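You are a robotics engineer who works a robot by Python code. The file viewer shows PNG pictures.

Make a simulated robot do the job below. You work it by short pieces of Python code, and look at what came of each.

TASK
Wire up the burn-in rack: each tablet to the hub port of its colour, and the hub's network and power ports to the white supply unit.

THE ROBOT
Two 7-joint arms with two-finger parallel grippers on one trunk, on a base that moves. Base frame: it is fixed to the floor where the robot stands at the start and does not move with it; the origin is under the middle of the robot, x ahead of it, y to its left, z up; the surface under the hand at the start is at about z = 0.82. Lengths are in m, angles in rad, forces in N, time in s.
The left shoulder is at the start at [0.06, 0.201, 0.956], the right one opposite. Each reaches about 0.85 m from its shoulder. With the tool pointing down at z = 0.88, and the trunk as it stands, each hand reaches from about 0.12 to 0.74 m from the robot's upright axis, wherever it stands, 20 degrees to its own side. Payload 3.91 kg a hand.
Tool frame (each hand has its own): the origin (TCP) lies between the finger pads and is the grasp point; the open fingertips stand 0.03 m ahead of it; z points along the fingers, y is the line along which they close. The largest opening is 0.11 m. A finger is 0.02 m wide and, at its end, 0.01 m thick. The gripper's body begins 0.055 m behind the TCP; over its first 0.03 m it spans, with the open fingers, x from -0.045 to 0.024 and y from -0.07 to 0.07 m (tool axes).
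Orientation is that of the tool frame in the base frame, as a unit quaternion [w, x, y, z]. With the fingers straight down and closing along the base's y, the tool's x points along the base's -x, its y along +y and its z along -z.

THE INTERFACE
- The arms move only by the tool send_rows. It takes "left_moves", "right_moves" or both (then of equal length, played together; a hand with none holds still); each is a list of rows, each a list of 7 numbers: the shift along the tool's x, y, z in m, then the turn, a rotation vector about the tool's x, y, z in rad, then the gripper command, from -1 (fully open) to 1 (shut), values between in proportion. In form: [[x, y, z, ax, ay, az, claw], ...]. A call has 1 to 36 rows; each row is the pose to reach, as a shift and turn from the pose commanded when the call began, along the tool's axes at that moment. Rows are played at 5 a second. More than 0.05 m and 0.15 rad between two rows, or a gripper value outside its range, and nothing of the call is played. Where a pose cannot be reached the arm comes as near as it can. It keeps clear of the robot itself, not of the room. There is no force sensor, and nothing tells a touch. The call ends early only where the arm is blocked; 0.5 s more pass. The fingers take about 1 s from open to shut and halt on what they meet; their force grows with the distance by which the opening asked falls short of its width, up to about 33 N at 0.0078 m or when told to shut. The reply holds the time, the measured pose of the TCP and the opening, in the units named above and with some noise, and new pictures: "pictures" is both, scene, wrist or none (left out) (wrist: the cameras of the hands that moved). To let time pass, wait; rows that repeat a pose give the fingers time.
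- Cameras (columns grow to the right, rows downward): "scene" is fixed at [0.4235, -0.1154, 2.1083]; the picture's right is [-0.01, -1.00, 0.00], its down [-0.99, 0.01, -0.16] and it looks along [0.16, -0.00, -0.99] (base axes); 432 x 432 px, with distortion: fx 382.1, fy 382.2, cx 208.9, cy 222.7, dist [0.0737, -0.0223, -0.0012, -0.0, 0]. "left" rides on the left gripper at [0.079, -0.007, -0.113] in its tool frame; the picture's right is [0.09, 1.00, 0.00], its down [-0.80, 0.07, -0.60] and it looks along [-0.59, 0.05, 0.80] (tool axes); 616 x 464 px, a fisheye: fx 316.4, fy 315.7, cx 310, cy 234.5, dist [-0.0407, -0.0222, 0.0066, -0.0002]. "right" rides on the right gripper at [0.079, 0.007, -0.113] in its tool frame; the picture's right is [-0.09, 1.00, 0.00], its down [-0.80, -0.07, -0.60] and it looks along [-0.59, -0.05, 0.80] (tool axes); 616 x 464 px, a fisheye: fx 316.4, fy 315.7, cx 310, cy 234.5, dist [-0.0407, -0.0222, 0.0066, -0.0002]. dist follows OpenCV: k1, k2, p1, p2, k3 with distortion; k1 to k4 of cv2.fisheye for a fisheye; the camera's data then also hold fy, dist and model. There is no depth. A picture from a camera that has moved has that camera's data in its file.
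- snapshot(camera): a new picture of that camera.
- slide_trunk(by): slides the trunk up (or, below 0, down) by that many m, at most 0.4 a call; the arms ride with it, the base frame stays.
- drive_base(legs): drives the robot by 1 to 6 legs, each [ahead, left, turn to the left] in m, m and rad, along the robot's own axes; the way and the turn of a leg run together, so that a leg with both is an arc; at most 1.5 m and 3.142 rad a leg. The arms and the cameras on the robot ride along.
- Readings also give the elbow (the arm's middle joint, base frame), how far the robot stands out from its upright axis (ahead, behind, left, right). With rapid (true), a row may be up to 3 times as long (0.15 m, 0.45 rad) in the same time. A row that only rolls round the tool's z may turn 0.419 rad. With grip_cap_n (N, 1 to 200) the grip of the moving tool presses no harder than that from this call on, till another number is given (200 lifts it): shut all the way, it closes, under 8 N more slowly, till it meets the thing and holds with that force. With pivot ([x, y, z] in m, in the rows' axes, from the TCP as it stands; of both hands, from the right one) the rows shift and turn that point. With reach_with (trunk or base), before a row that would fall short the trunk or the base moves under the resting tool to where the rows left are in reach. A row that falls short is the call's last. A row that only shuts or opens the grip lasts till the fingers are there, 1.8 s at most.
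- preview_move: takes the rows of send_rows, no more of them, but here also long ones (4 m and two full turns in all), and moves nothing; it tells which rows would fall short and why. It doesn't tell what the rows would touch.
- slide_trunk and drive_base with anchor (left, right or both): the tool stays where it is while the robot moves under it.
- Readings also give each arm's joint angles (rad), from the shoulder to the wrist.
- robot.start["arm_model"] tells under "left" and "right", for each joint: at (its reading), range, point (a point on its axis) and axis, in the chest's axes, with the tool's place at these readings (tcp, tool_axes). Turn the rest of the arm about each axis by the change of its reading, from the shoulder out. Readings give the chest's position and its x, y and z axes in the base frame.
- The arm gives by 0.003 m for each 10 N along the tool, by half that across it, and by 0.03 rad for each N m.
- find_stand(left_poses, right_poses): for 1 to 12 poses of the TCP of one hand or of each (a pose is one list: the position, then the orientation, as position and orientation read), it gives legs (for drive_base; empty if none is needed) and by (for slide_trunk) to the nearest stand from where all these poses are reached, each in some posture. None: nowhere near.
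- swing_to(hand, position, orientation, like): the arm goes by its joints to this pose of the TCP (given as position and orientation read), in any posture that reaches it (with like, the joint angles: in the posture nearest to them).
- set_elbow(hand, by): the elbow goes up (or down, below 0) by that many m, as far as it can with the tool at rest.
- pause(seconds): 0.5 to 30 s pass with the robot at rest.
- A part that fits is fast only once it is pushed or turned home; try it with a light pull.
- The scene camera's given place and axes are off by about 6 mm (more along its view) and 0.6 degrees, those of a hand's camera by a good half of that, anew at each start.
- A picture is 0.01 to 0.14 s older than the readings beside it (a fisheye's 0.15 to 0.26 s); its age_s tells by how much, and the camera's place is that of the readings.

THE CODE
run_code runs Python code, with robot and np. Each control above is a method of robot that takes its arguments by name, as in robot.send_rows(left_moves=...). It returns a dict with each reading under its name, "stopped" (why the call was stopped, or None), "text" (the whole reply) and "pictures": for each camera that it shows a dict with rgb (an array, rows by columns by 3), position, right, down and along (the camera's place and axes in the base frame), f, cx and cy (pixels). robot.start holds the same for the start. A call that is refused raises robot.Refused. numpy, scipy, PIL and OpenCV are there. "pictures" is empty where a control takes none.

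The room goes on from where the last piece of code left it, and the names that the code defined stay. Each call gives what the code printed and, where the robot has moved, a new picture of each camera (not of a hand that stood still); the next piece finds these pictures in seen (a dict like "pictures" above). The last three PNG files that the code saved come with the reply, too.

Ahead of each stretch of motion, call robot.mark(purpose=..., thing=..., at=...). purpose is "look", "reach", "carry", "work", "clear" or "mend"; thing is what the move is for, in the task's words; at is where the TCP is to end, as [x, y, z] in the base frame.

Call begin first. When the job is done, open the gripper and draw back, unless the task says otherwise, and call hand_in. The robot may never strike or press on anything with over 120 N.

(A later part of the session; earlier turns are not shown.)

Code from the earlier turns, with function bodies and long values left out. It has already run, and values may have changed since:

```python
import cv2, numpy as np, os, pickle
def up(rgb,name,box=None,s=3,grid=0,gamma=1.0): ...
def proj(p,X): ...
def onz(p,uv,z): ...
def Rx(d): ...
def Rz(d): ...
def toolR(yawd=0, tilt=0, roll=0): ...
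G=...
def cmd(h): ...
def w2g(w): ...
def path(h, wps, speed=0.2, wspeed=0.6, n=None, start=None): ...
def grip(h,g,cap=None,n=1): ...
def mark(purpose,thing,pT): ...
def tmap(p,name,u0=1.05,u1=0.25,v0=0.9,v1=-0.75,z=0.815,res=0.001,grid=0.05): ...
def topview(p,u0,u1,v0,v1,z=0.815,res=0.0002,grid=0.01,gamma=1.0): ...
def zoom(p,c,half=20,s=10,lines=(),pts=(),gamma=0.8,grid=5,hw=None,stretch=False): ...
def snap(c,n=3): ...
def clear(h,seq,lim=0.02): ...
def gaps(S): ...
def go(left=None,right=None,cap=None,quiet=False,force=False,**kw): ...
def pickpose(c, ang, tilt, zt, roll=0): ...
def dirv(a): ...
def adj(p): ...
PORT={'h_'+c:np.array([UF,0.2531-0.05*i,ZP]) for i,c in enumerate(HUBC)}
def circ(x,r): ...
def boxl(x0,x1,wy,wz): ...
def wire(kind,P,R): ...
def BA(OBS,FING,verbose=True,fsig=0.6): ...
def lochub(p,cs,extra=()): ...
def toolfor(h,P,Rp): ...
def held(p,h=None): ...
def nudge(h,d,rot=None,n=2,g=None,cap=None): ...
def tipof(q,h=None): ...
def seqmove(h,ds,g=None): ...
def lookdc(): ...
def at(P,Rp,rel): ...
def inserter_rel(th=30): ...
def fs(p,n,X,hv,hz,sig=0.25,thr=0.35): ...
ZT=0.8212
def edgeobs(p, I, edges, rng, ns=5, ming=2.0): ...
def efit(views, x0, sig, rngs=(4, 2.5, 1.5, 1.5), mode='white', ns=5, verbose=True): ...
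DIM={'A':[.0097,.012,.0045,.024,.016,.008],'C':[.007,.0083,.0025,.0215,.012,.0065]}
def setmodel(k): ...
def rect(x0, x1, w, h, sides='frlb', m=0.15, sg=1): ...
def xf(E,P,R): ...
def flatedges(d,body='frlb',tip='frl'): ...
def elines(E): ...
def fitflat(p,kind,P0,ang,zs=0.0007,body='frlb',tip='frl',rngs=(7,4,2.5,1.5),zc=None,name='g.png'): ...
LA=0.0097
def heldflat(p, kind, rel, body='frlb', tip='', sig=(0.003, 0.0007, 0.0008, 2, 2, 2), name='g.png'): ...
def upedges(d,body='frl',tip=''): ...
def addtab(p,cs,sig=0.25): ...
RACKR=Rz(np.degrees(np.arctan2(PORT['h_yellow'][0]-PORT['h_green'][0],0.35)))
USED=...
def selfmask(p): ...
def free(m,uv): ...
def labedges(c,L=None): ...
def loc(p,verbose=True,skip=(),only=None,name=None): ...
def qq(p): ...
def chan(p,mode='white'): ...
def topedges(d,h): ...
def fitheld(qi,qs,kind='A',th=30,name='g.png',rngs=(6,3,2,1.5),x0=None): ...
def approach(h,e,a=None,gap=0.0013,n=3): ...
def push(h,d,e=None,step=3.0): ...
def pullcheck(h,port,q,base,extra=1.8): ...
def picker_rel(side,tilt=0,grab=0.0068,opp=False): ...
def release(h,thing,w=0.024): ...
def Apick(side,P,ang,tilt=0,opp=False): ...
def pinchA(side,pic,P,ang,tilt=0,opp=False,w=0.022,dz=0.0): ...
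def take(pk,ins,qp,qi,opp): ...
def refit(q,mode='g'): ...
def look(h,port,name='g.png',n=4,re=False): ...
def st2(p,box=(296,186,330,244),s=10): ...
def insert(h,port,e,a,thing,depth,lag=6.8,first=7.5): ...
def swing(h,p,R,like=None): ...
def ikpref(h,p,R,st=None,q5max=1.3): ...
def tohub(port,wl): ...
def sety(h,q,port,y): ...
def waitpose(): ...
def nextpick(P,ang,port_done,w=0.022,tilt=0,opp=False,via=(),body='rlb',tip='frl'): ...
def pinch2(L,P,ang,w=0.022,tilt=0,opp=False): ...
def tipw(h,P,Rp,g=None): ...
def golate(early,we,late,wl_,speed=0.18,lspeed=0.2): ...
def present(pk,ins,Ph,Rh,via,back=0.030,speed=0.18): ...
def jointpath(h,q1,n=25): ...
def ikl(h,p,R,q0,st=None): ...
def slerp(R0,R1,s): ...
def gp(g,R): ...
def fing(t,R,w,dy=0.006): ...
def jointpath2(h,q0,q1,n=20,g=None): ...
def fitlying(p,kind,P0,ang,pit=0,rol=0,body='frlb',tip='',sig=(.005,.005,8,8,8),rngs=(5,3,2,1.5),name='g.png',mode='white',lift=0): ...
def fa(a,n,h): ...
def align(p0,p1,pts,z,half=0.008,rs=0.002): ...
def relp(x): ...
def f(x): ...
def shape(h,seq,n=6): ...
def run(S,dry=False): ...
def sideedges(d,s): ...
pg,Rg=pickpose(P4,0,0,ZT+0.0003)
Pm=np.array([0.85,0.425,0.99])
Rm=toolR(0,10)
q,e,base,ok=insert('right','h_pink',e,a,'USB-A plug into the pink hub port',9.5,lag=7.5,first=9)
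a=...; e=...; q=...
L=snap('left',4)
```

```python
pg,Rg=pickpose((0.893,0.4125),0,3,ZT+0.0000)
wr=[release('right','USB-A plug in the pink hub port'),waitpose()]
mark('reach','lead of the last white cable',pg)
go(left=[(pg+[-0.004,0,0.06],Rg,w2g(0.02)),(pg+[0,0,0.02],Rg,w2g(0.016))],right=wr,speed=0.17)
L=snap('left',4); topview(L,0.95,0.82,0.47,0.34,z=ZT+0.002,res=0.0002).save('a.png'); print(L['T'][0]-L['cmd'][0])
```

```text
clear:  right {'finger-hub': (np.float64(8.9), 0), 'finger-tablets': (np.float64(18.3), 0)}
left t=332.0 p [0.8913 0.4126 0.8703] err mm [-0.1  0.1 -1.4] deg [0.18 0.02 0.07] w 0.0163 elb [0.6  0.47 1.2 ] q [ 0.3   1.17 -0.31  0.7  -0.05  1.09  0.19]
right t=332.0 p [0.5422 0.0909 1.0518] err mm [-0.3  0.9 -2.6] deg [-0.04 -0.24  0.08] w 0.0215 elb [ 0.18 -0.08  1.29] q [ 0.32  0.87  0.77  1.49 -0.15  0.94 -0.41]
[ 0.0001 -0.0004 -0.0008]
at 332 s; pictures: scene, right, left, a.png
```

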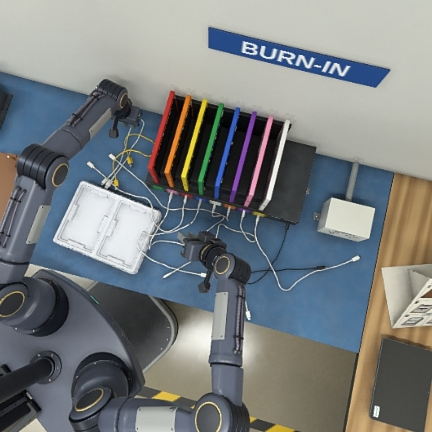

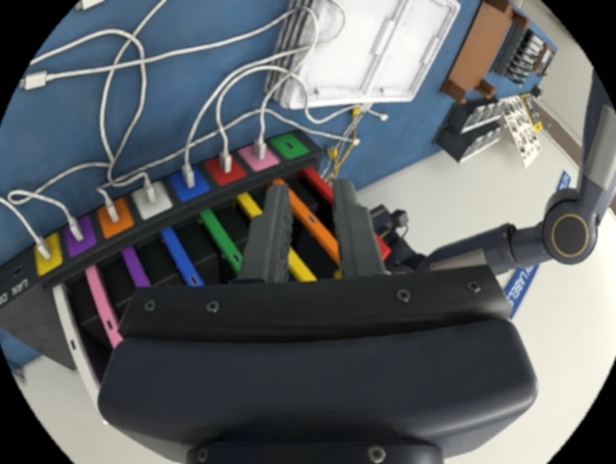

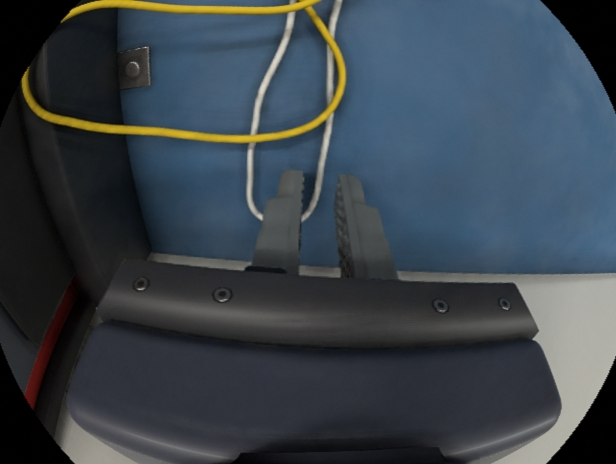

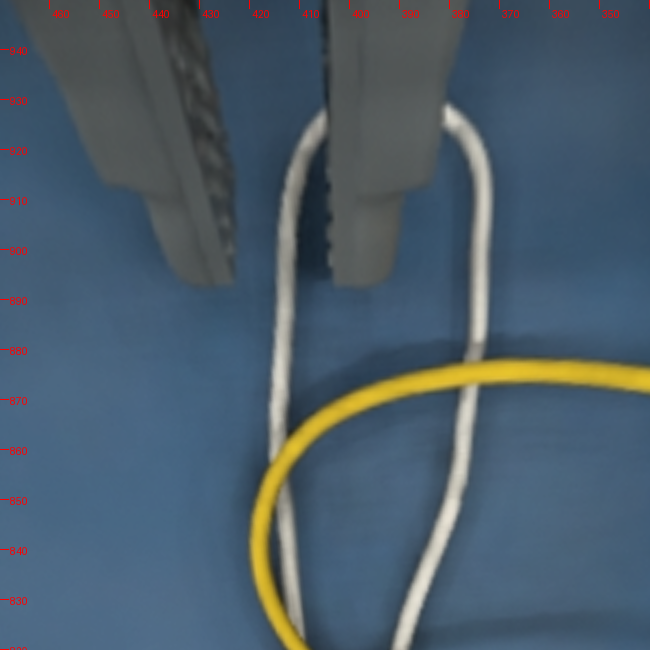

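```python
go(left=[(pg+[0,0,0.0003],Rg,w2g(0.012))],speed=0.05); grip('left',1.0)
assert 0.0015<G.r['left_grip_width']<0.004
top=(np.array([0.83,0.48,1.28]),toolR(0,30))
mark('carry','last white cable, out of the pile',top[0])
a=shape('left',path('left',[(pg+[-0.01,0.003,0.10],toolR(0,8)),top],speed=0.13),4)
run({'left':a})
S=snap('scene',1); L=snap('left',1); Rr=snap('right',1)
tmap(S,'a.png',u0=1.05,u1=0.35,v0=0.9,v1=0.0,z=ZT,res=0.0008); up(L['rgb'],'b.png',s=2,grid=50); up(Rr['rgb'],'c.png',box=(280,40,616,340),s=3,grid=50)
```

```text
clear:  left {'finger-table': (np.float64(0.3), 1)}
left t=333.0 p [0.8906 0.412  0.8537] err mm [-0.8 -0.5  1.7] deg [ 0.15  0.24 -0.04] w 0.0119 elb [0.6  0.46 1.19] q [ 0.31  1.21 -0.3   0.68 -0.05  1.08  0.19]
left t=333.6 p [0.8914 0.413  0.8525] err mm [-0.1  0.5  0.5] deg [ 0.15  0.24 -0.04] w 0.0026 elb [0.6  0.47 1.19] q [ 0.31  1.21 -0.3   0.68 -0.05  1.08  0.19]
  left {'finger-table': (np.float64(2.2), 0)}
left t=338.4 p [0.8299 0.4789 1.2793] err mm [-0.1 -1.1 -0.7] deg [-0.12  0.29  0.35] w 0.0023 elb [0.42 0.54 1.42] q [-0.08  0.33 -0.43  1.03 -0.31  1.19  0.23]
at 339 s; pictures: scene, left, a.png, b.png, c.png
```

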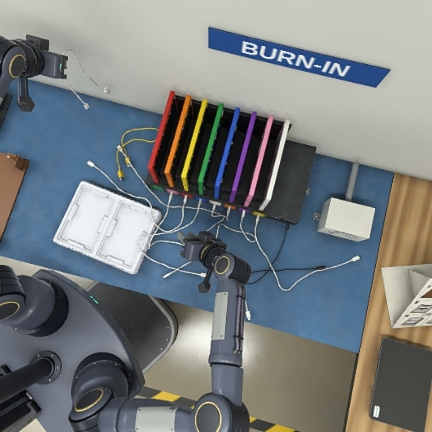

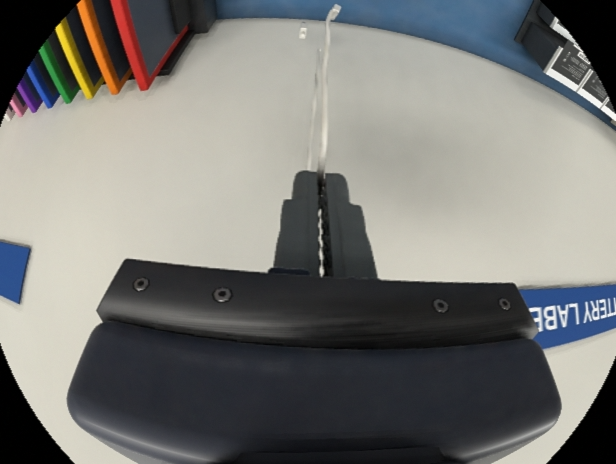

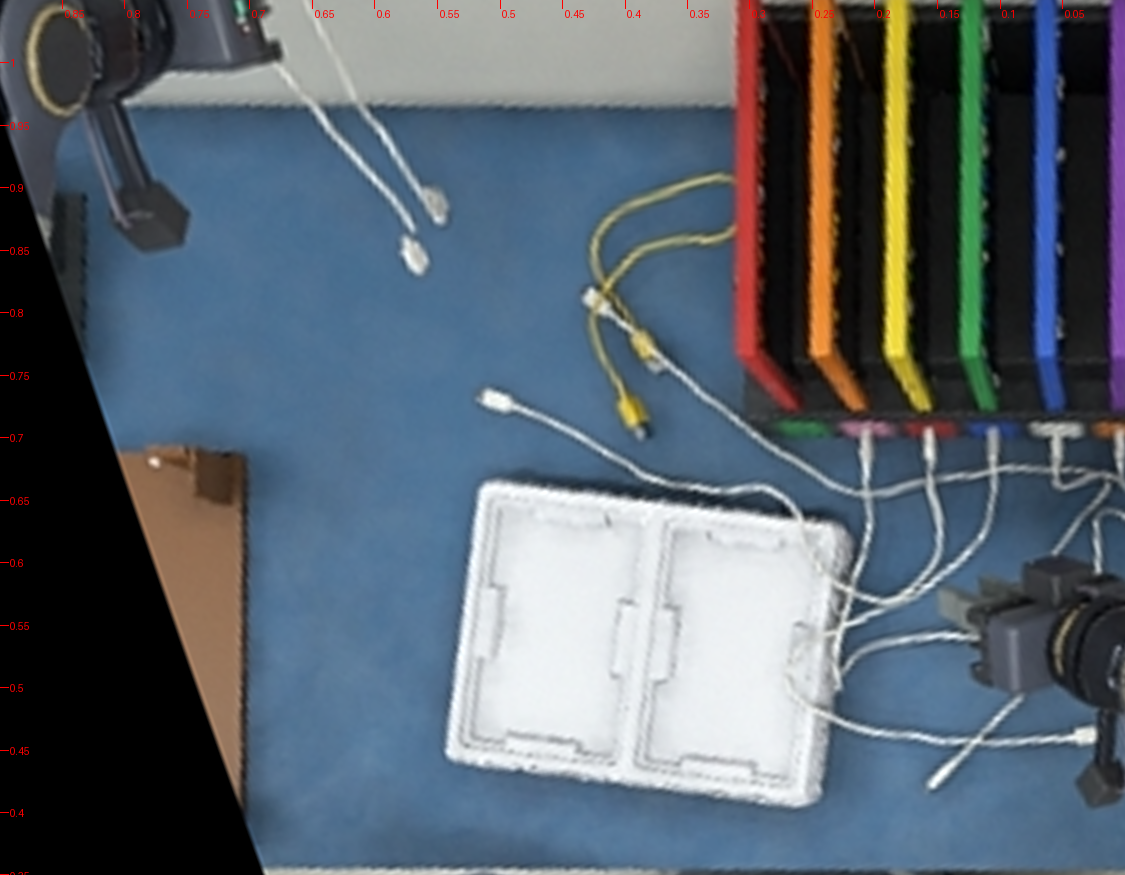

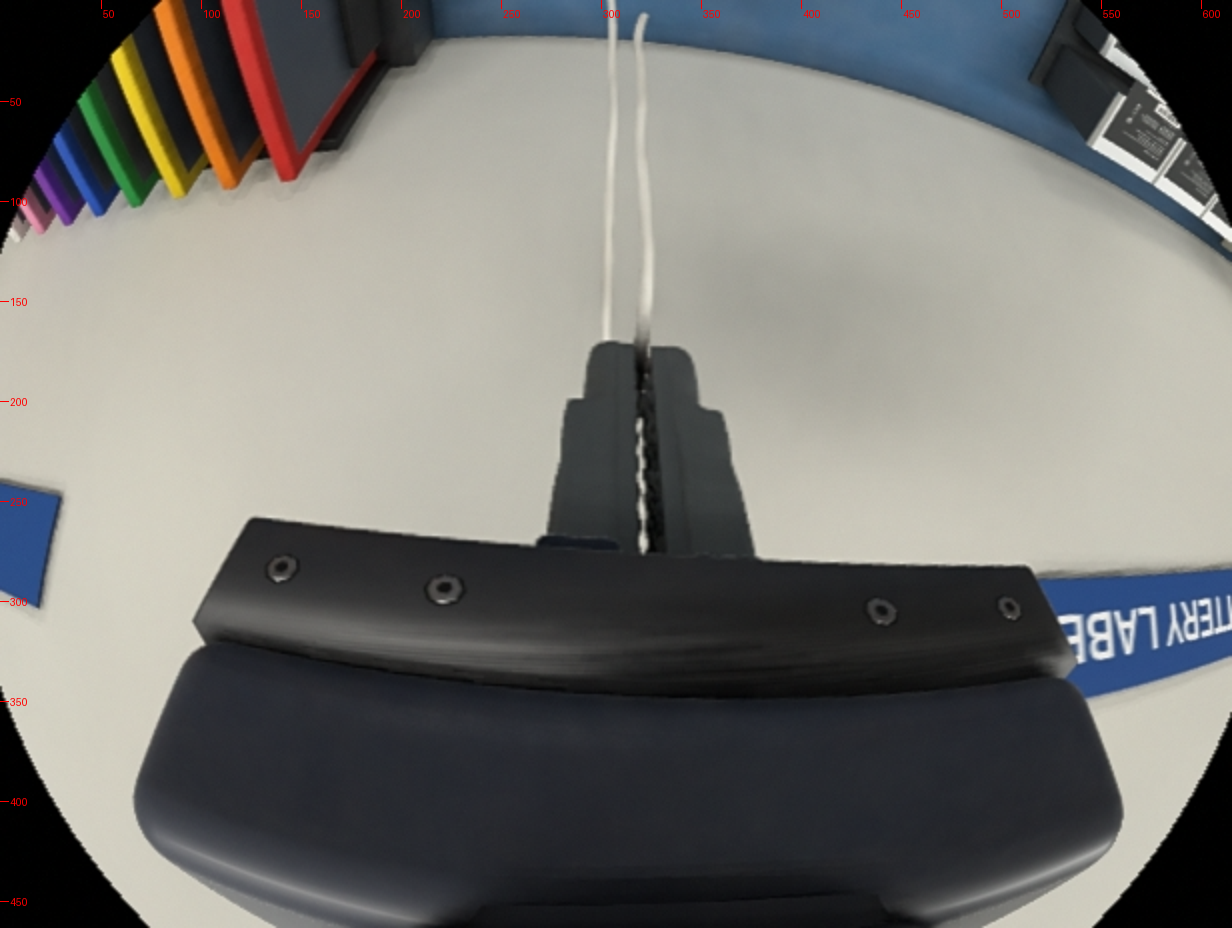

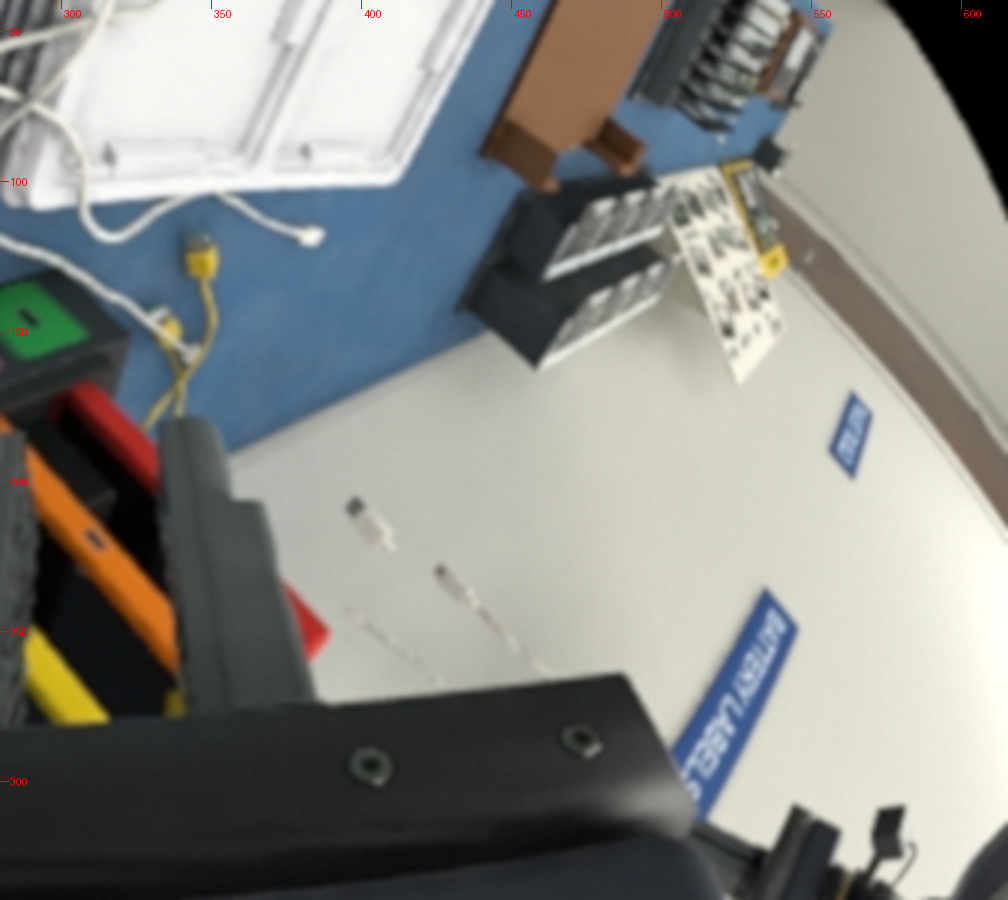

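```python
end=(np.array([0.56,0.615,0.868]),toolR(0,5))
mark('carry','last white cable, laid out so that its USB-A plug lies free',end[0])
a=shape('left',path('left',[(np.array([0.785,0.605,1.17]),toolR(0,25)),(np.array([0.70,0.615,1.04]),toolR(0,18)),end],speed=0.16),5)
run({'left':a})
mark('clear','last white cable',end[0]+[0.05,0,0.08])
grip('left',w2g(0.026))
S=snap('scene',3); tmap(S,'a.png',u0=1.0,u1=0.35,v0=0.9,v1=0.2,z=ZT,res=0.0006)
```

```text
left {'finger-table': (np.float64(16.0), 22)}
left t=344.6 p [0.5606 0.6154 0.8686] err mm [0.6 0.4 0.6] deg [-0.22 -0.23  0.17] w 0.0020 elb [0.47 0.6  1.38] q [ 0.59  0.42 -0.4   2.24 -0.04  0.14 -0.34]
left t=345.4 p [0.5604 0.6157 0.8683] err mm [0.4 0.7 0.3] deg [-0.1  -0.22  0.18] w 0.0261 elb [0.47 0.6  1.38] q [ 0.59  0.42 -0.4   2.24 -0.04  0.14 -0.34]
at 345 s; pictures: scene, left, a.png
```

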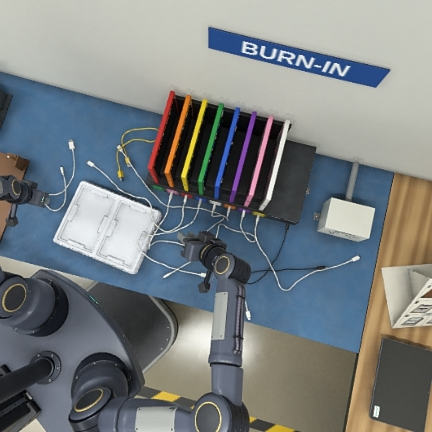

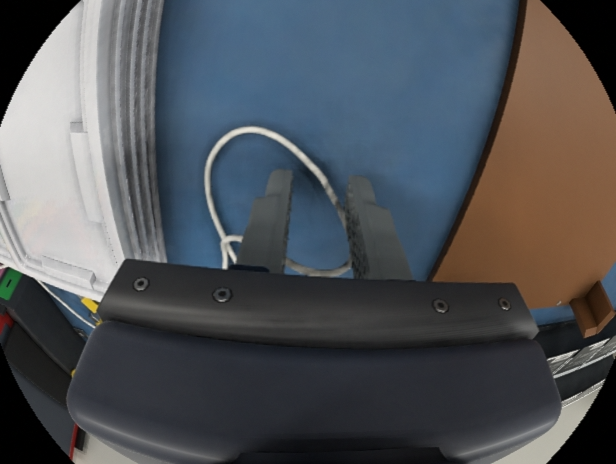

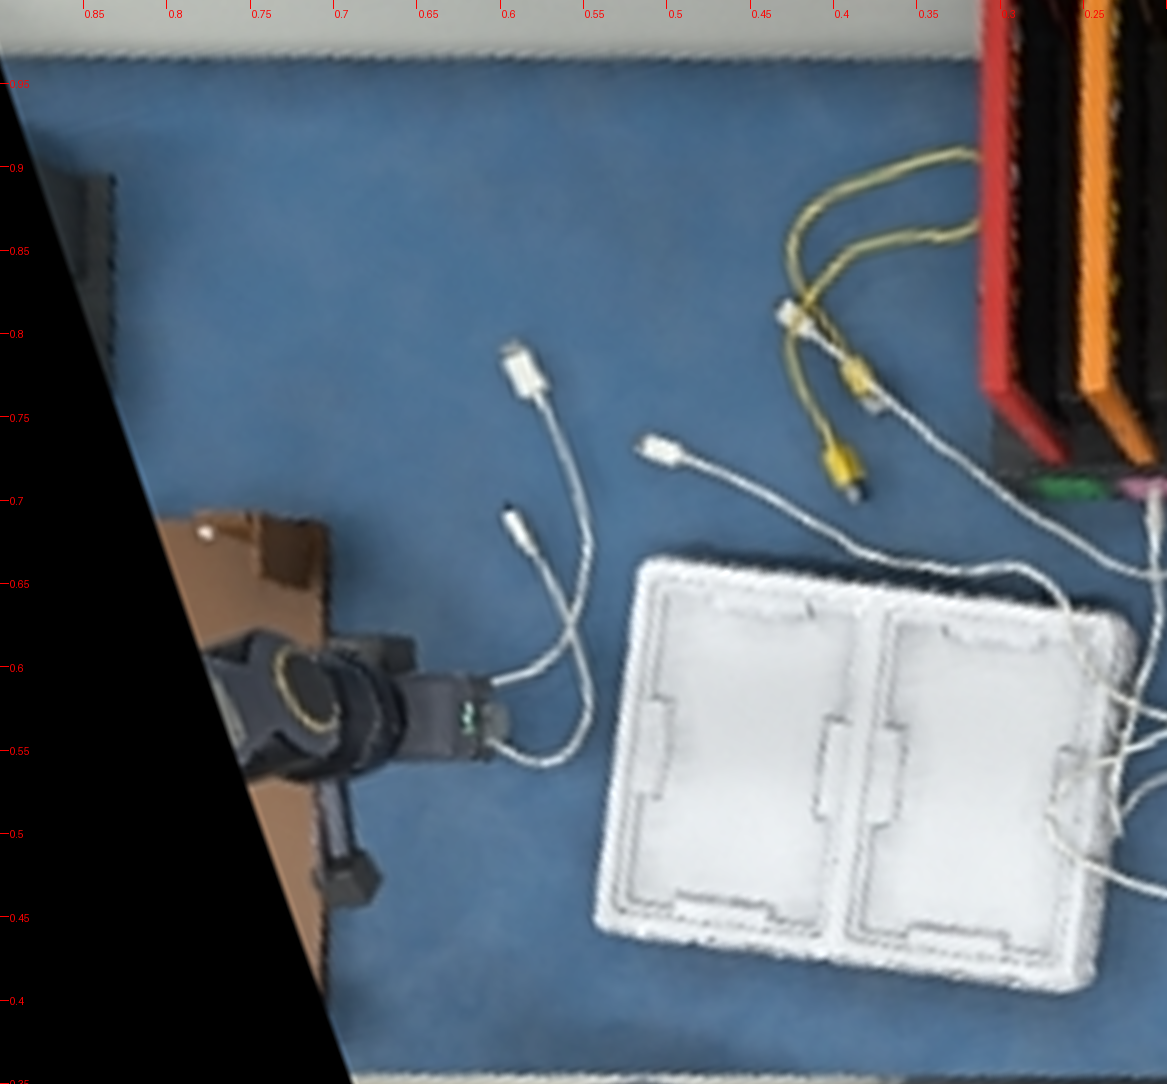

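```python
p0,R0=cmd('left')
L,P4,a4=nextpick(np.array([0.796,0.599,ZT+0.004]),28,None,via=[(p0+[0.03,0,0.04],R0),(np.array([0.74,0.60,0.92]),toolR(20,0))],body='frlb',tip='')
```

```text
left t=347.6 p [0.7998 0.6005 0.8748] err mm [ 1.  -0.  -1.4] deg [-0.19  0.17  0.23] w 0.0261 elb [0.57 0.54 1.29] q [ 0.44  0.86 -0.51  1.24  0.17  0.87  0.22]
fit [ 0.7928  0.6025  0.8252 37.3625] sd [0.0003 0.0004 0.     1.075 ] n 16 edge res {'0.0': 0.96, '0.1': -0.61, '0.2': -0.31, '0.3': 0.13}
at 348 s; pictures: scene, left, g.png
```

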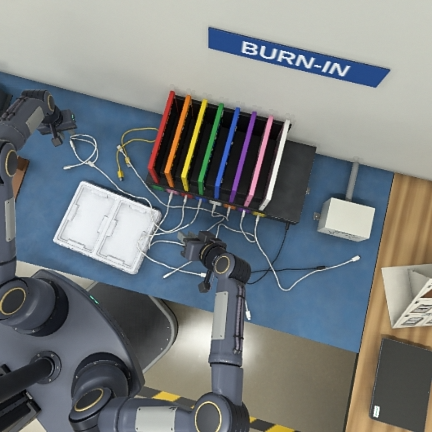

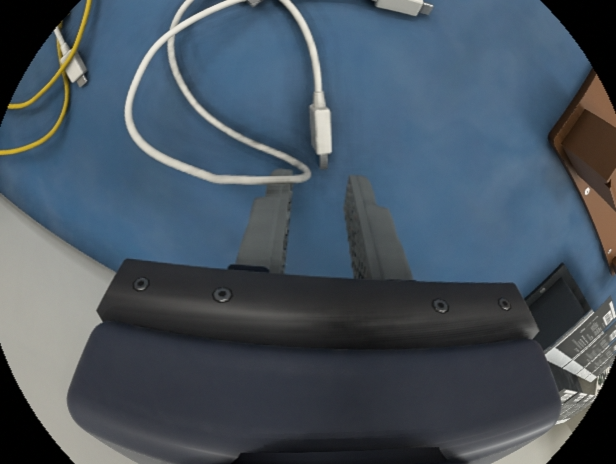

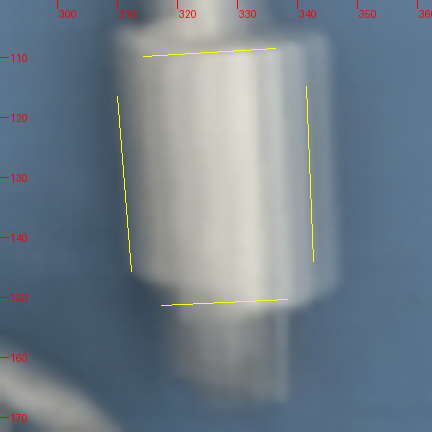

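```python
L=snap('left',3); up(L['rgb'],'a.png',box=(100,0,460,280),s=3.4,grid=20)
S=snap('scene',3); tmap(S,'b.png',u0=1.0,u1=0.55,v0=0.8,v1=0.3,z=ZT,res=0.0005)
```

```text
at 349 s; pictures: a.png, b.png
```

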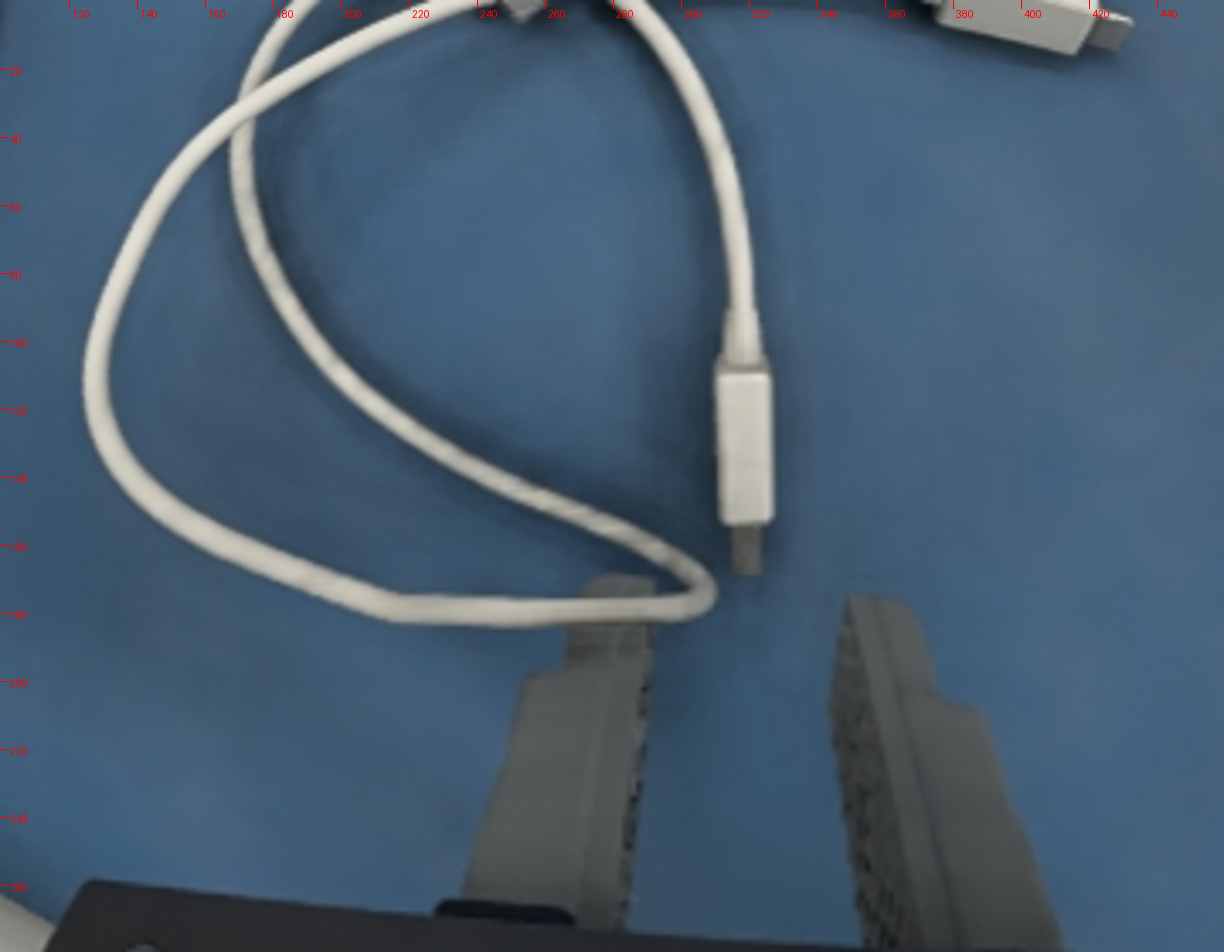

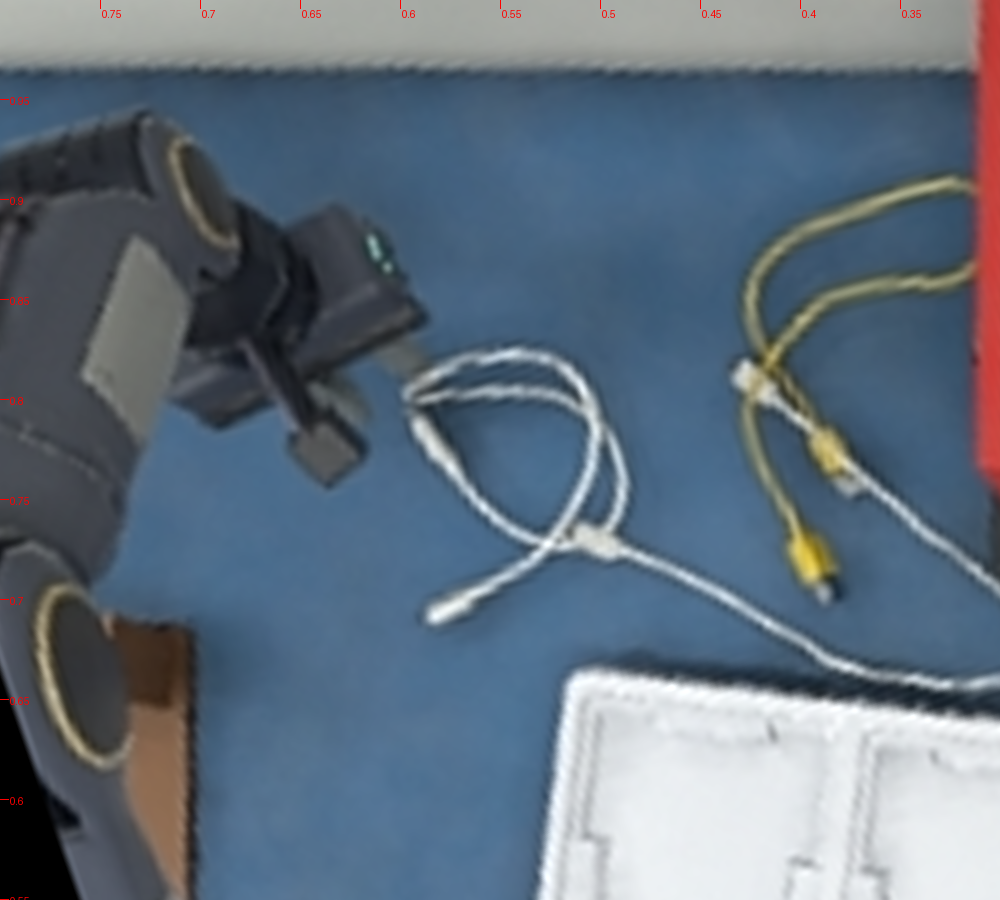

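```python
def fitup(p,kind,P0,ang,rngs=(6,3,2,1.5),name='g.png',body='frlb'):
    d=DIM[kind]; f=lambda x:xf(upedges(d,body),np.array([x[0],x[1],ZT+d[4]/2]),Rz(x[2])@Rx(x[3]))
    x=efit([(p,f)],[P0[0],P0[1],ang,0],[.005,.005,8,0.5],rngs); P=np.array([x[0],x[1],ZT+d[4]/2])
    if name: zoom(p,proj(p,P-0.016*dirv(x[2]))[0],40,8,hw=26,lines=wire(kind,P,Rz(x[2])),grid=10).save(name)
    return P,x[2]
c1=onz(L,[(319,108),(319,153)],ZT+0.0158); ang=np.degrees(np.arctan2(*(c1[1]-c1[0])[1::-1])); P0=c1[1]+0.0097*dirv(ang); print(c1,ang)
P4,a4=fitup(L,'A',P0,ang,name='a.png')
def inserter_rel2(th=30,dz=-0.0025):
    R=toolR(0,th); return np.array([-(LA+0.003+0.01*np.cos(np.radians(th))),0,dz])-0.03*R[:,2],R
pg,Rg=at(P4,Rz(a4),inserter_rel2()); print(pg,clear('left',[(pg,Rg,w2g(0.024))],0.05),ikl('left',pg,Rg,G.r['left_joint angles']))
ph,Rh_=at(PORT['h_green']+[0.0095,0,0],RACKR,inserter_rel2()); print(ph,clear('left',[(ph,Rh_,w2g(0.008))],0.05),ikl('left',ph,Rh_,G.r['left_joint angles']))
```

```text
[[0.7665 0.5785 0.837 ]
 [0.7862 0.5916 0.837 ]] 33.61035988028786
fit [ 0.7943  0.5973 34.9333 -0.0815] sd [0.0001 0.0002 0.5989 0.5038] n 20 edge res {'0.0': 0.05, '0.1': -0.19, '0.2': -0.16, '0.3': 0.02}
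[0.7644 0.5765 0.8526] {'finger-table': (np.float64(0.4), 0), 'body-tray': (np.float64(27.8), 0)} (array([ 0.0245,  0.949 , -0.8406,  1.7721,  0.1641,  0.0143,  0.5877]), np.float64(4.08745922855176e-05), np.float64(0.8808284938127258), array([0.5484, 0.4287, 1.2984]))
[0.674  0.2546 0.8735] {'finger-table': (np.float64(21.4), 0), 'finger-hub': (np.float64(3.8), 0), 'finger-tablets': (np.float64(15.1), 0), 'finger-tray': (np.float64(32.7), 0), 'body-tablets': (np.float64(19.4), 0), 'body-tray': (np.float64(48.7), 0)} (array([-0.7   ,  1.1568, -0.833 ,  1.8265,  0.1757,  0.0736,  0.6998]), np.float64(0.00013777302312368187), np.float64(0.8263534551230018), array([0.4005, 0.2688, 1.3117]))
at 349 s; pictures: a.png
```

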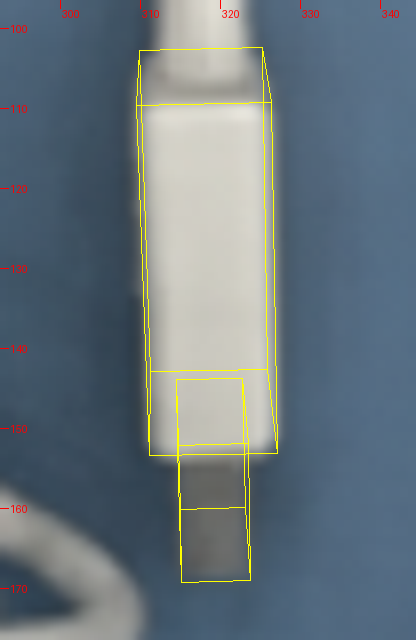

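```python
err=L['T'][0]-L['cmd'][0]; print(err)
R1_=toolR(a4,14); w1=P4+np.array([0,0,0.002])-0.001*dirv(a4)-0.03*R1_[:,2]
mark('reach','USB-A plug of the last white cable',pg)
go(left=[(w1-err,R1_),(pg-err+[0,0,0.0003],Rg,w2g(0.022))],speed=0.05,wspeed=0.4)
L=snap('left',3); up(L['rgb'],'a.png',box=(100,0,460,280),s=3.4,grid=20)
zoom(L,proj(L,P4-0.016*dirv(a4))[0],40,8,hw=30,lines=wire('A',P4,Rz(a4)),grid=10).save('b.png')
```

```text
[ 0.0008 -0.0001 -0.0008]
clear:  left {'finger-table': (np.float64(1.5), 8)}
left t=350.9 p [0.7646 0.575  0.855 ] err mm [ 1.  -1.6  1.3] deg [-0.1  -0.16 -0.06] w 0.0231 elb [0.55 0.43 1.3 ] q [ 0.02  0.94 -0.84  1.78  0.18  0.01  0.57]
at 351 s; pictures: scene, left, a.png, b.png
```

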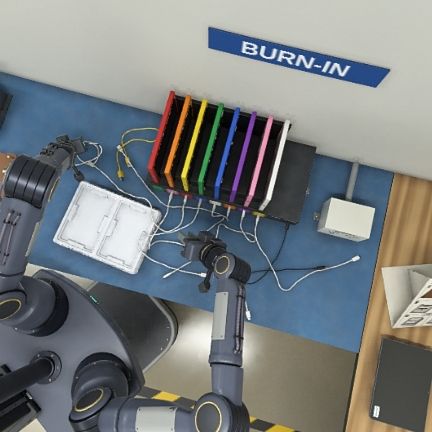

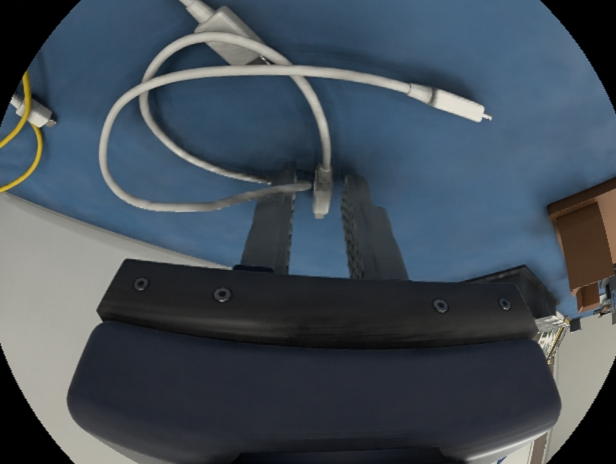

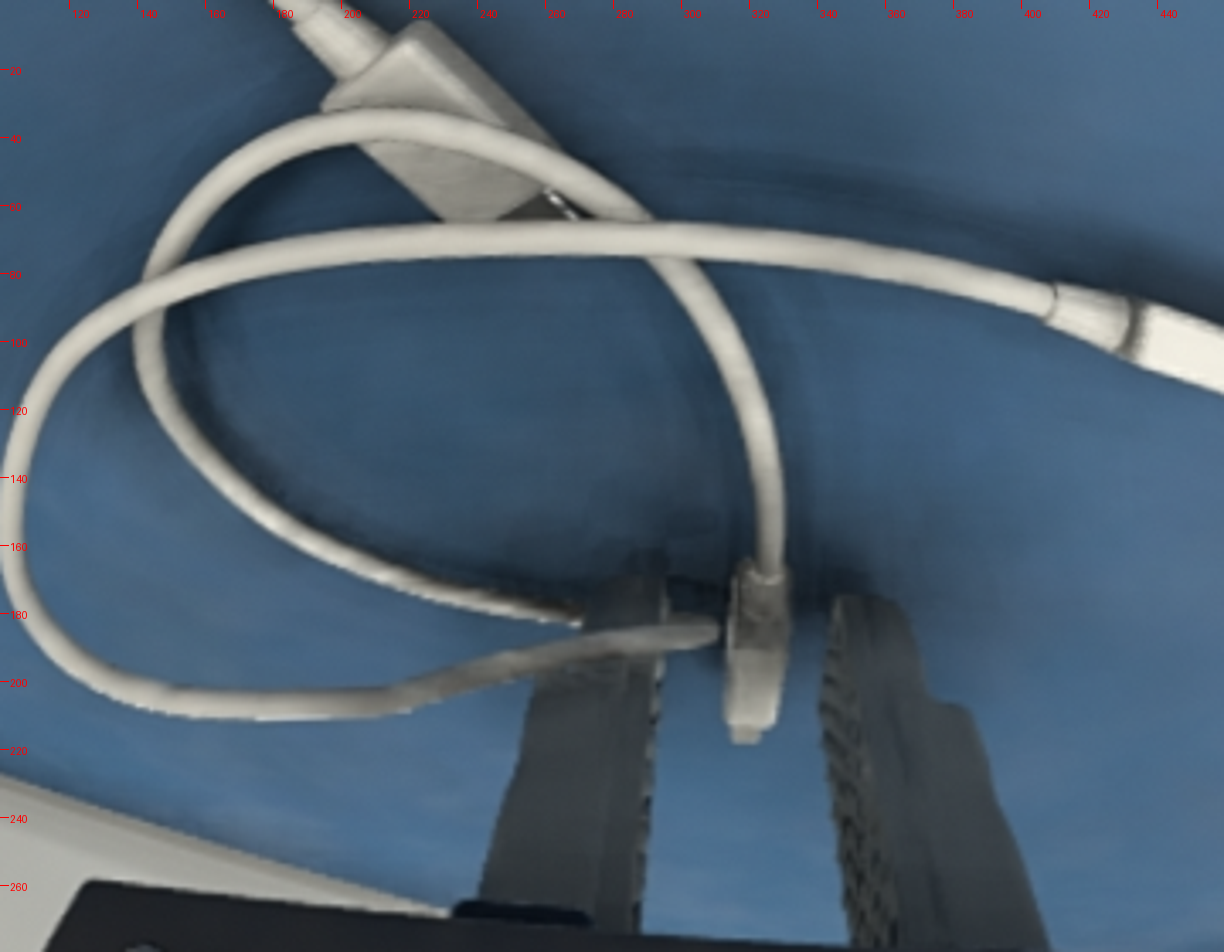

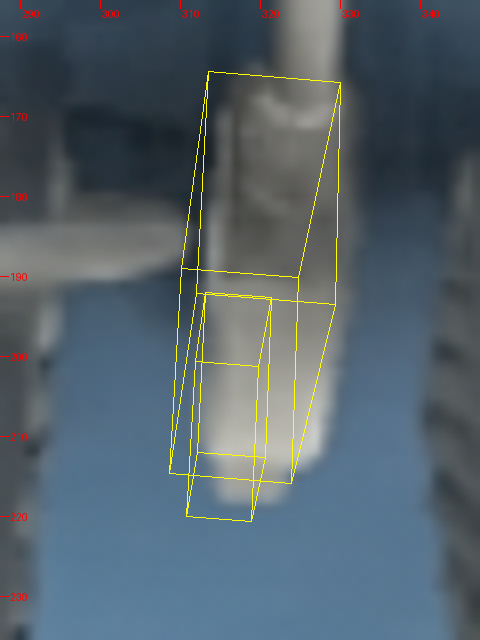

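```python
p0,R0=cmd('left')
mark('mend','loop of the last white cable, curled round a finger',p0+[0,0,0.04])
go(left=[(p0-0.02*R0[:,2]+[0,0,0.006],R0),(p0+[-0.012,-0.008,0.045],toolR(a4,15))],speed=0.06)
robot.pause(seconds=0.5)
L=snap('left',3); up(L['rgb'],'a.png',box=(100,0,460,280),s=3.4,grid=20)
S=snap('scene',3); tmap(S,'b.png',u0=1.0,u1=0.55,v0=0.8,v1=0.3,z=ZT,res=0.0005)
```

```text
clear:  left {'finger-table': (np.float64(6.0), 0)}
left t=352.7 p [0.7502 0.5702 0.8994] err mm [-1.4  1.6  0.7] deg [-0.13  0.28  0.05] w 0.0231 elb [0.52 0.48 1.35] q [ 0.09  0.73 -0.75  1.7   0.14  0.42  0.46]
at 355 s; pictures: scene, left, a.png, b.png
```

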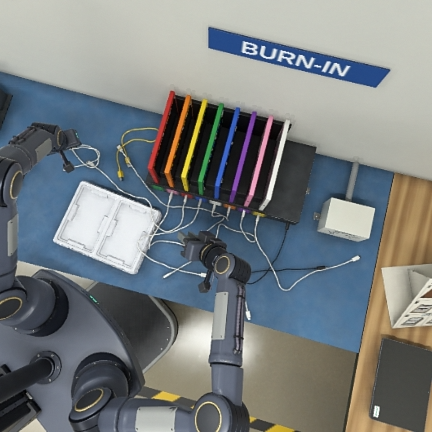

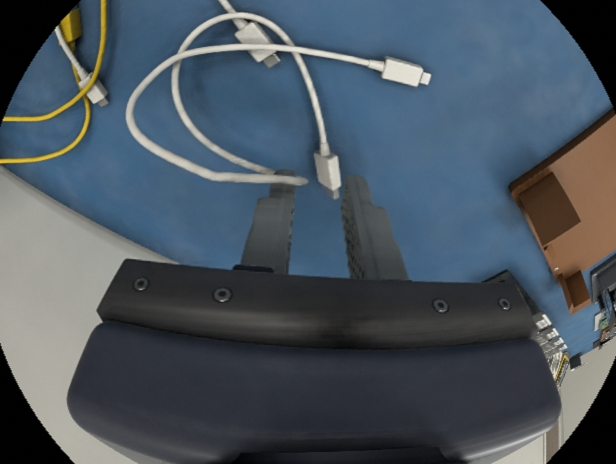

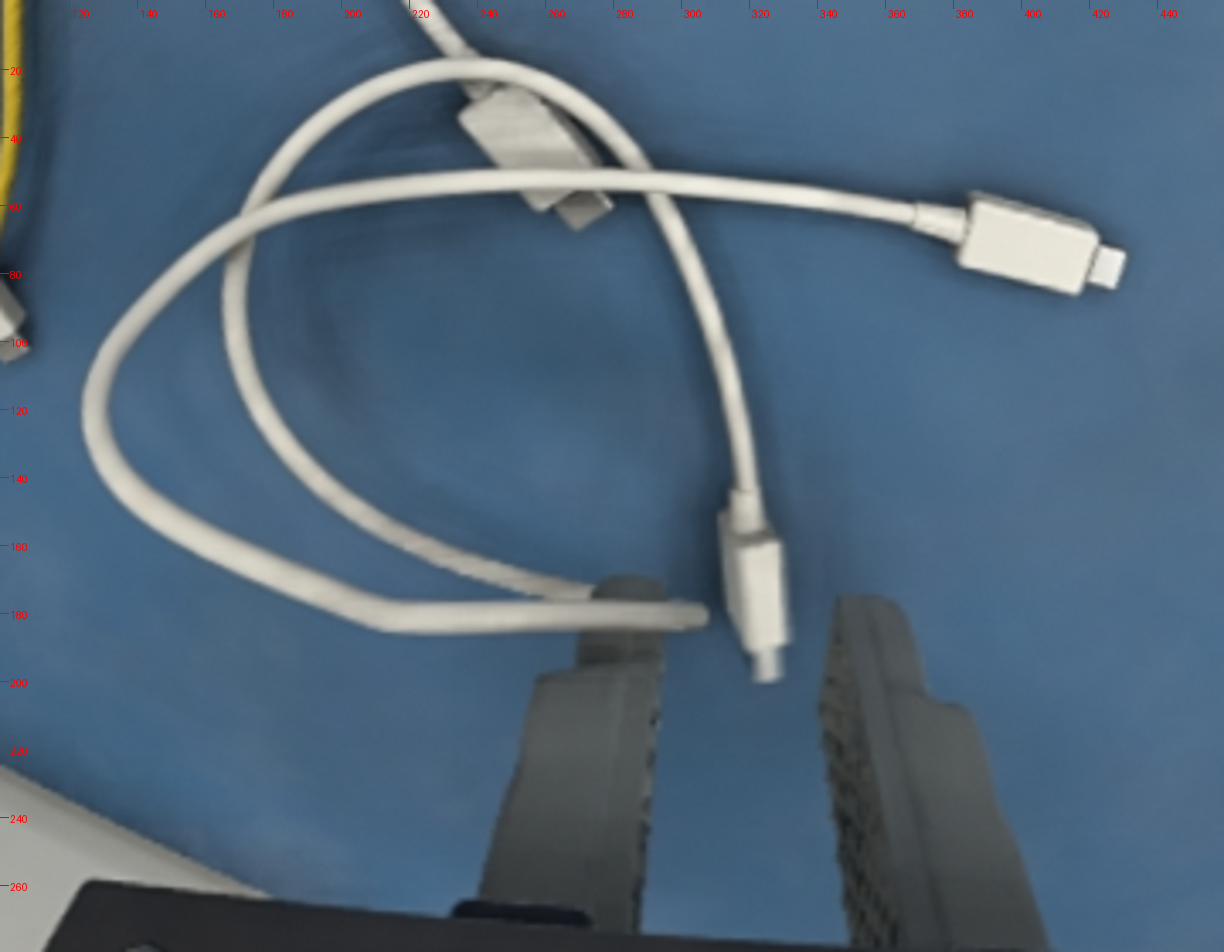

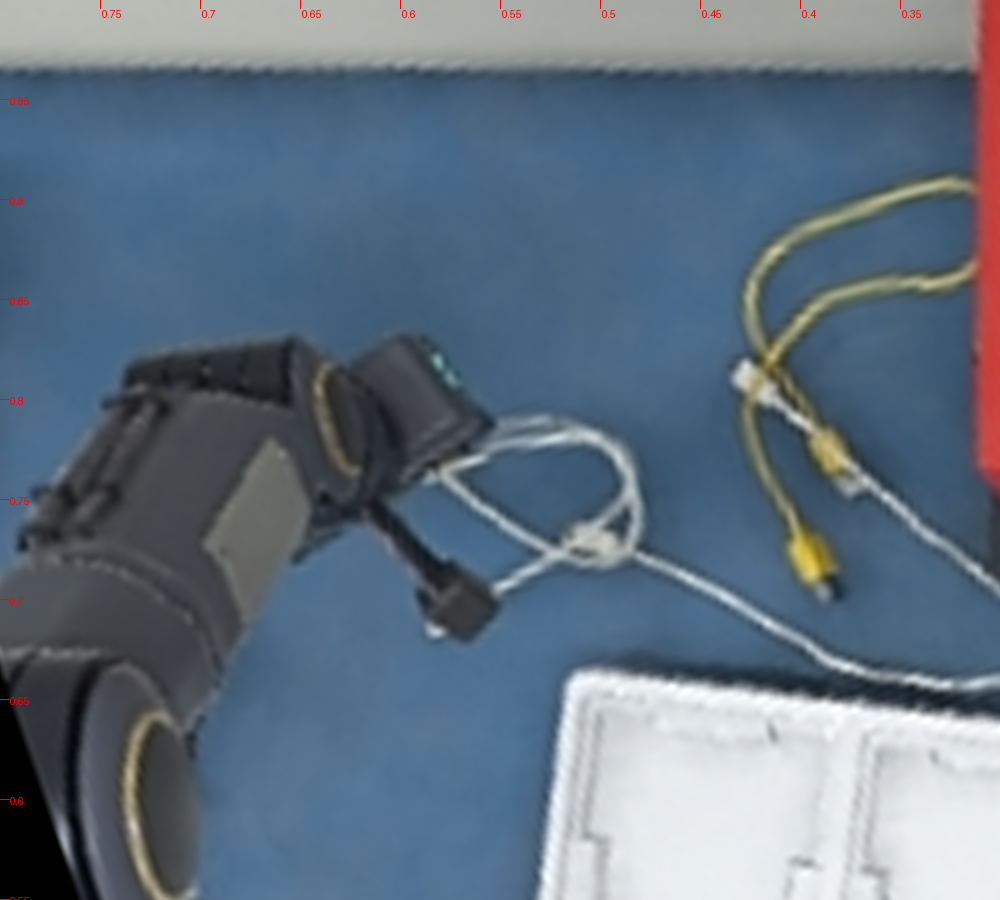

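```python
p0,R0=cmd('left')
go(left=[(np.array([0.80,0.555,0.895]),toolR(30,5)),(np.array([0.865,0.565,0.905]),toolR(25,0))],speed=0.08)
L=snap('left',3); up(L['rgb'],'a.png',box=(100,0,520,280),s=3,grid=20)
S=snap('scene',3); tmap(S,'b.png',u0=1.0,u1=0.55,v0=0.8,v1=0.3,z=ZT,res=0.0005)
```

```text
left t=357.2 p [0.8635 0.5659 0.9049] err mm [-1.5  0.9 -0.1] deg [-0.25  0.03  0.  ] w 0.0231 elb [0.59 0.52 1.25] q [ 0.41  0.99 -0.54  0.89  0.2   1.11  0.26]
at 357 s; pictures: scene, left, a.png, b.png
```

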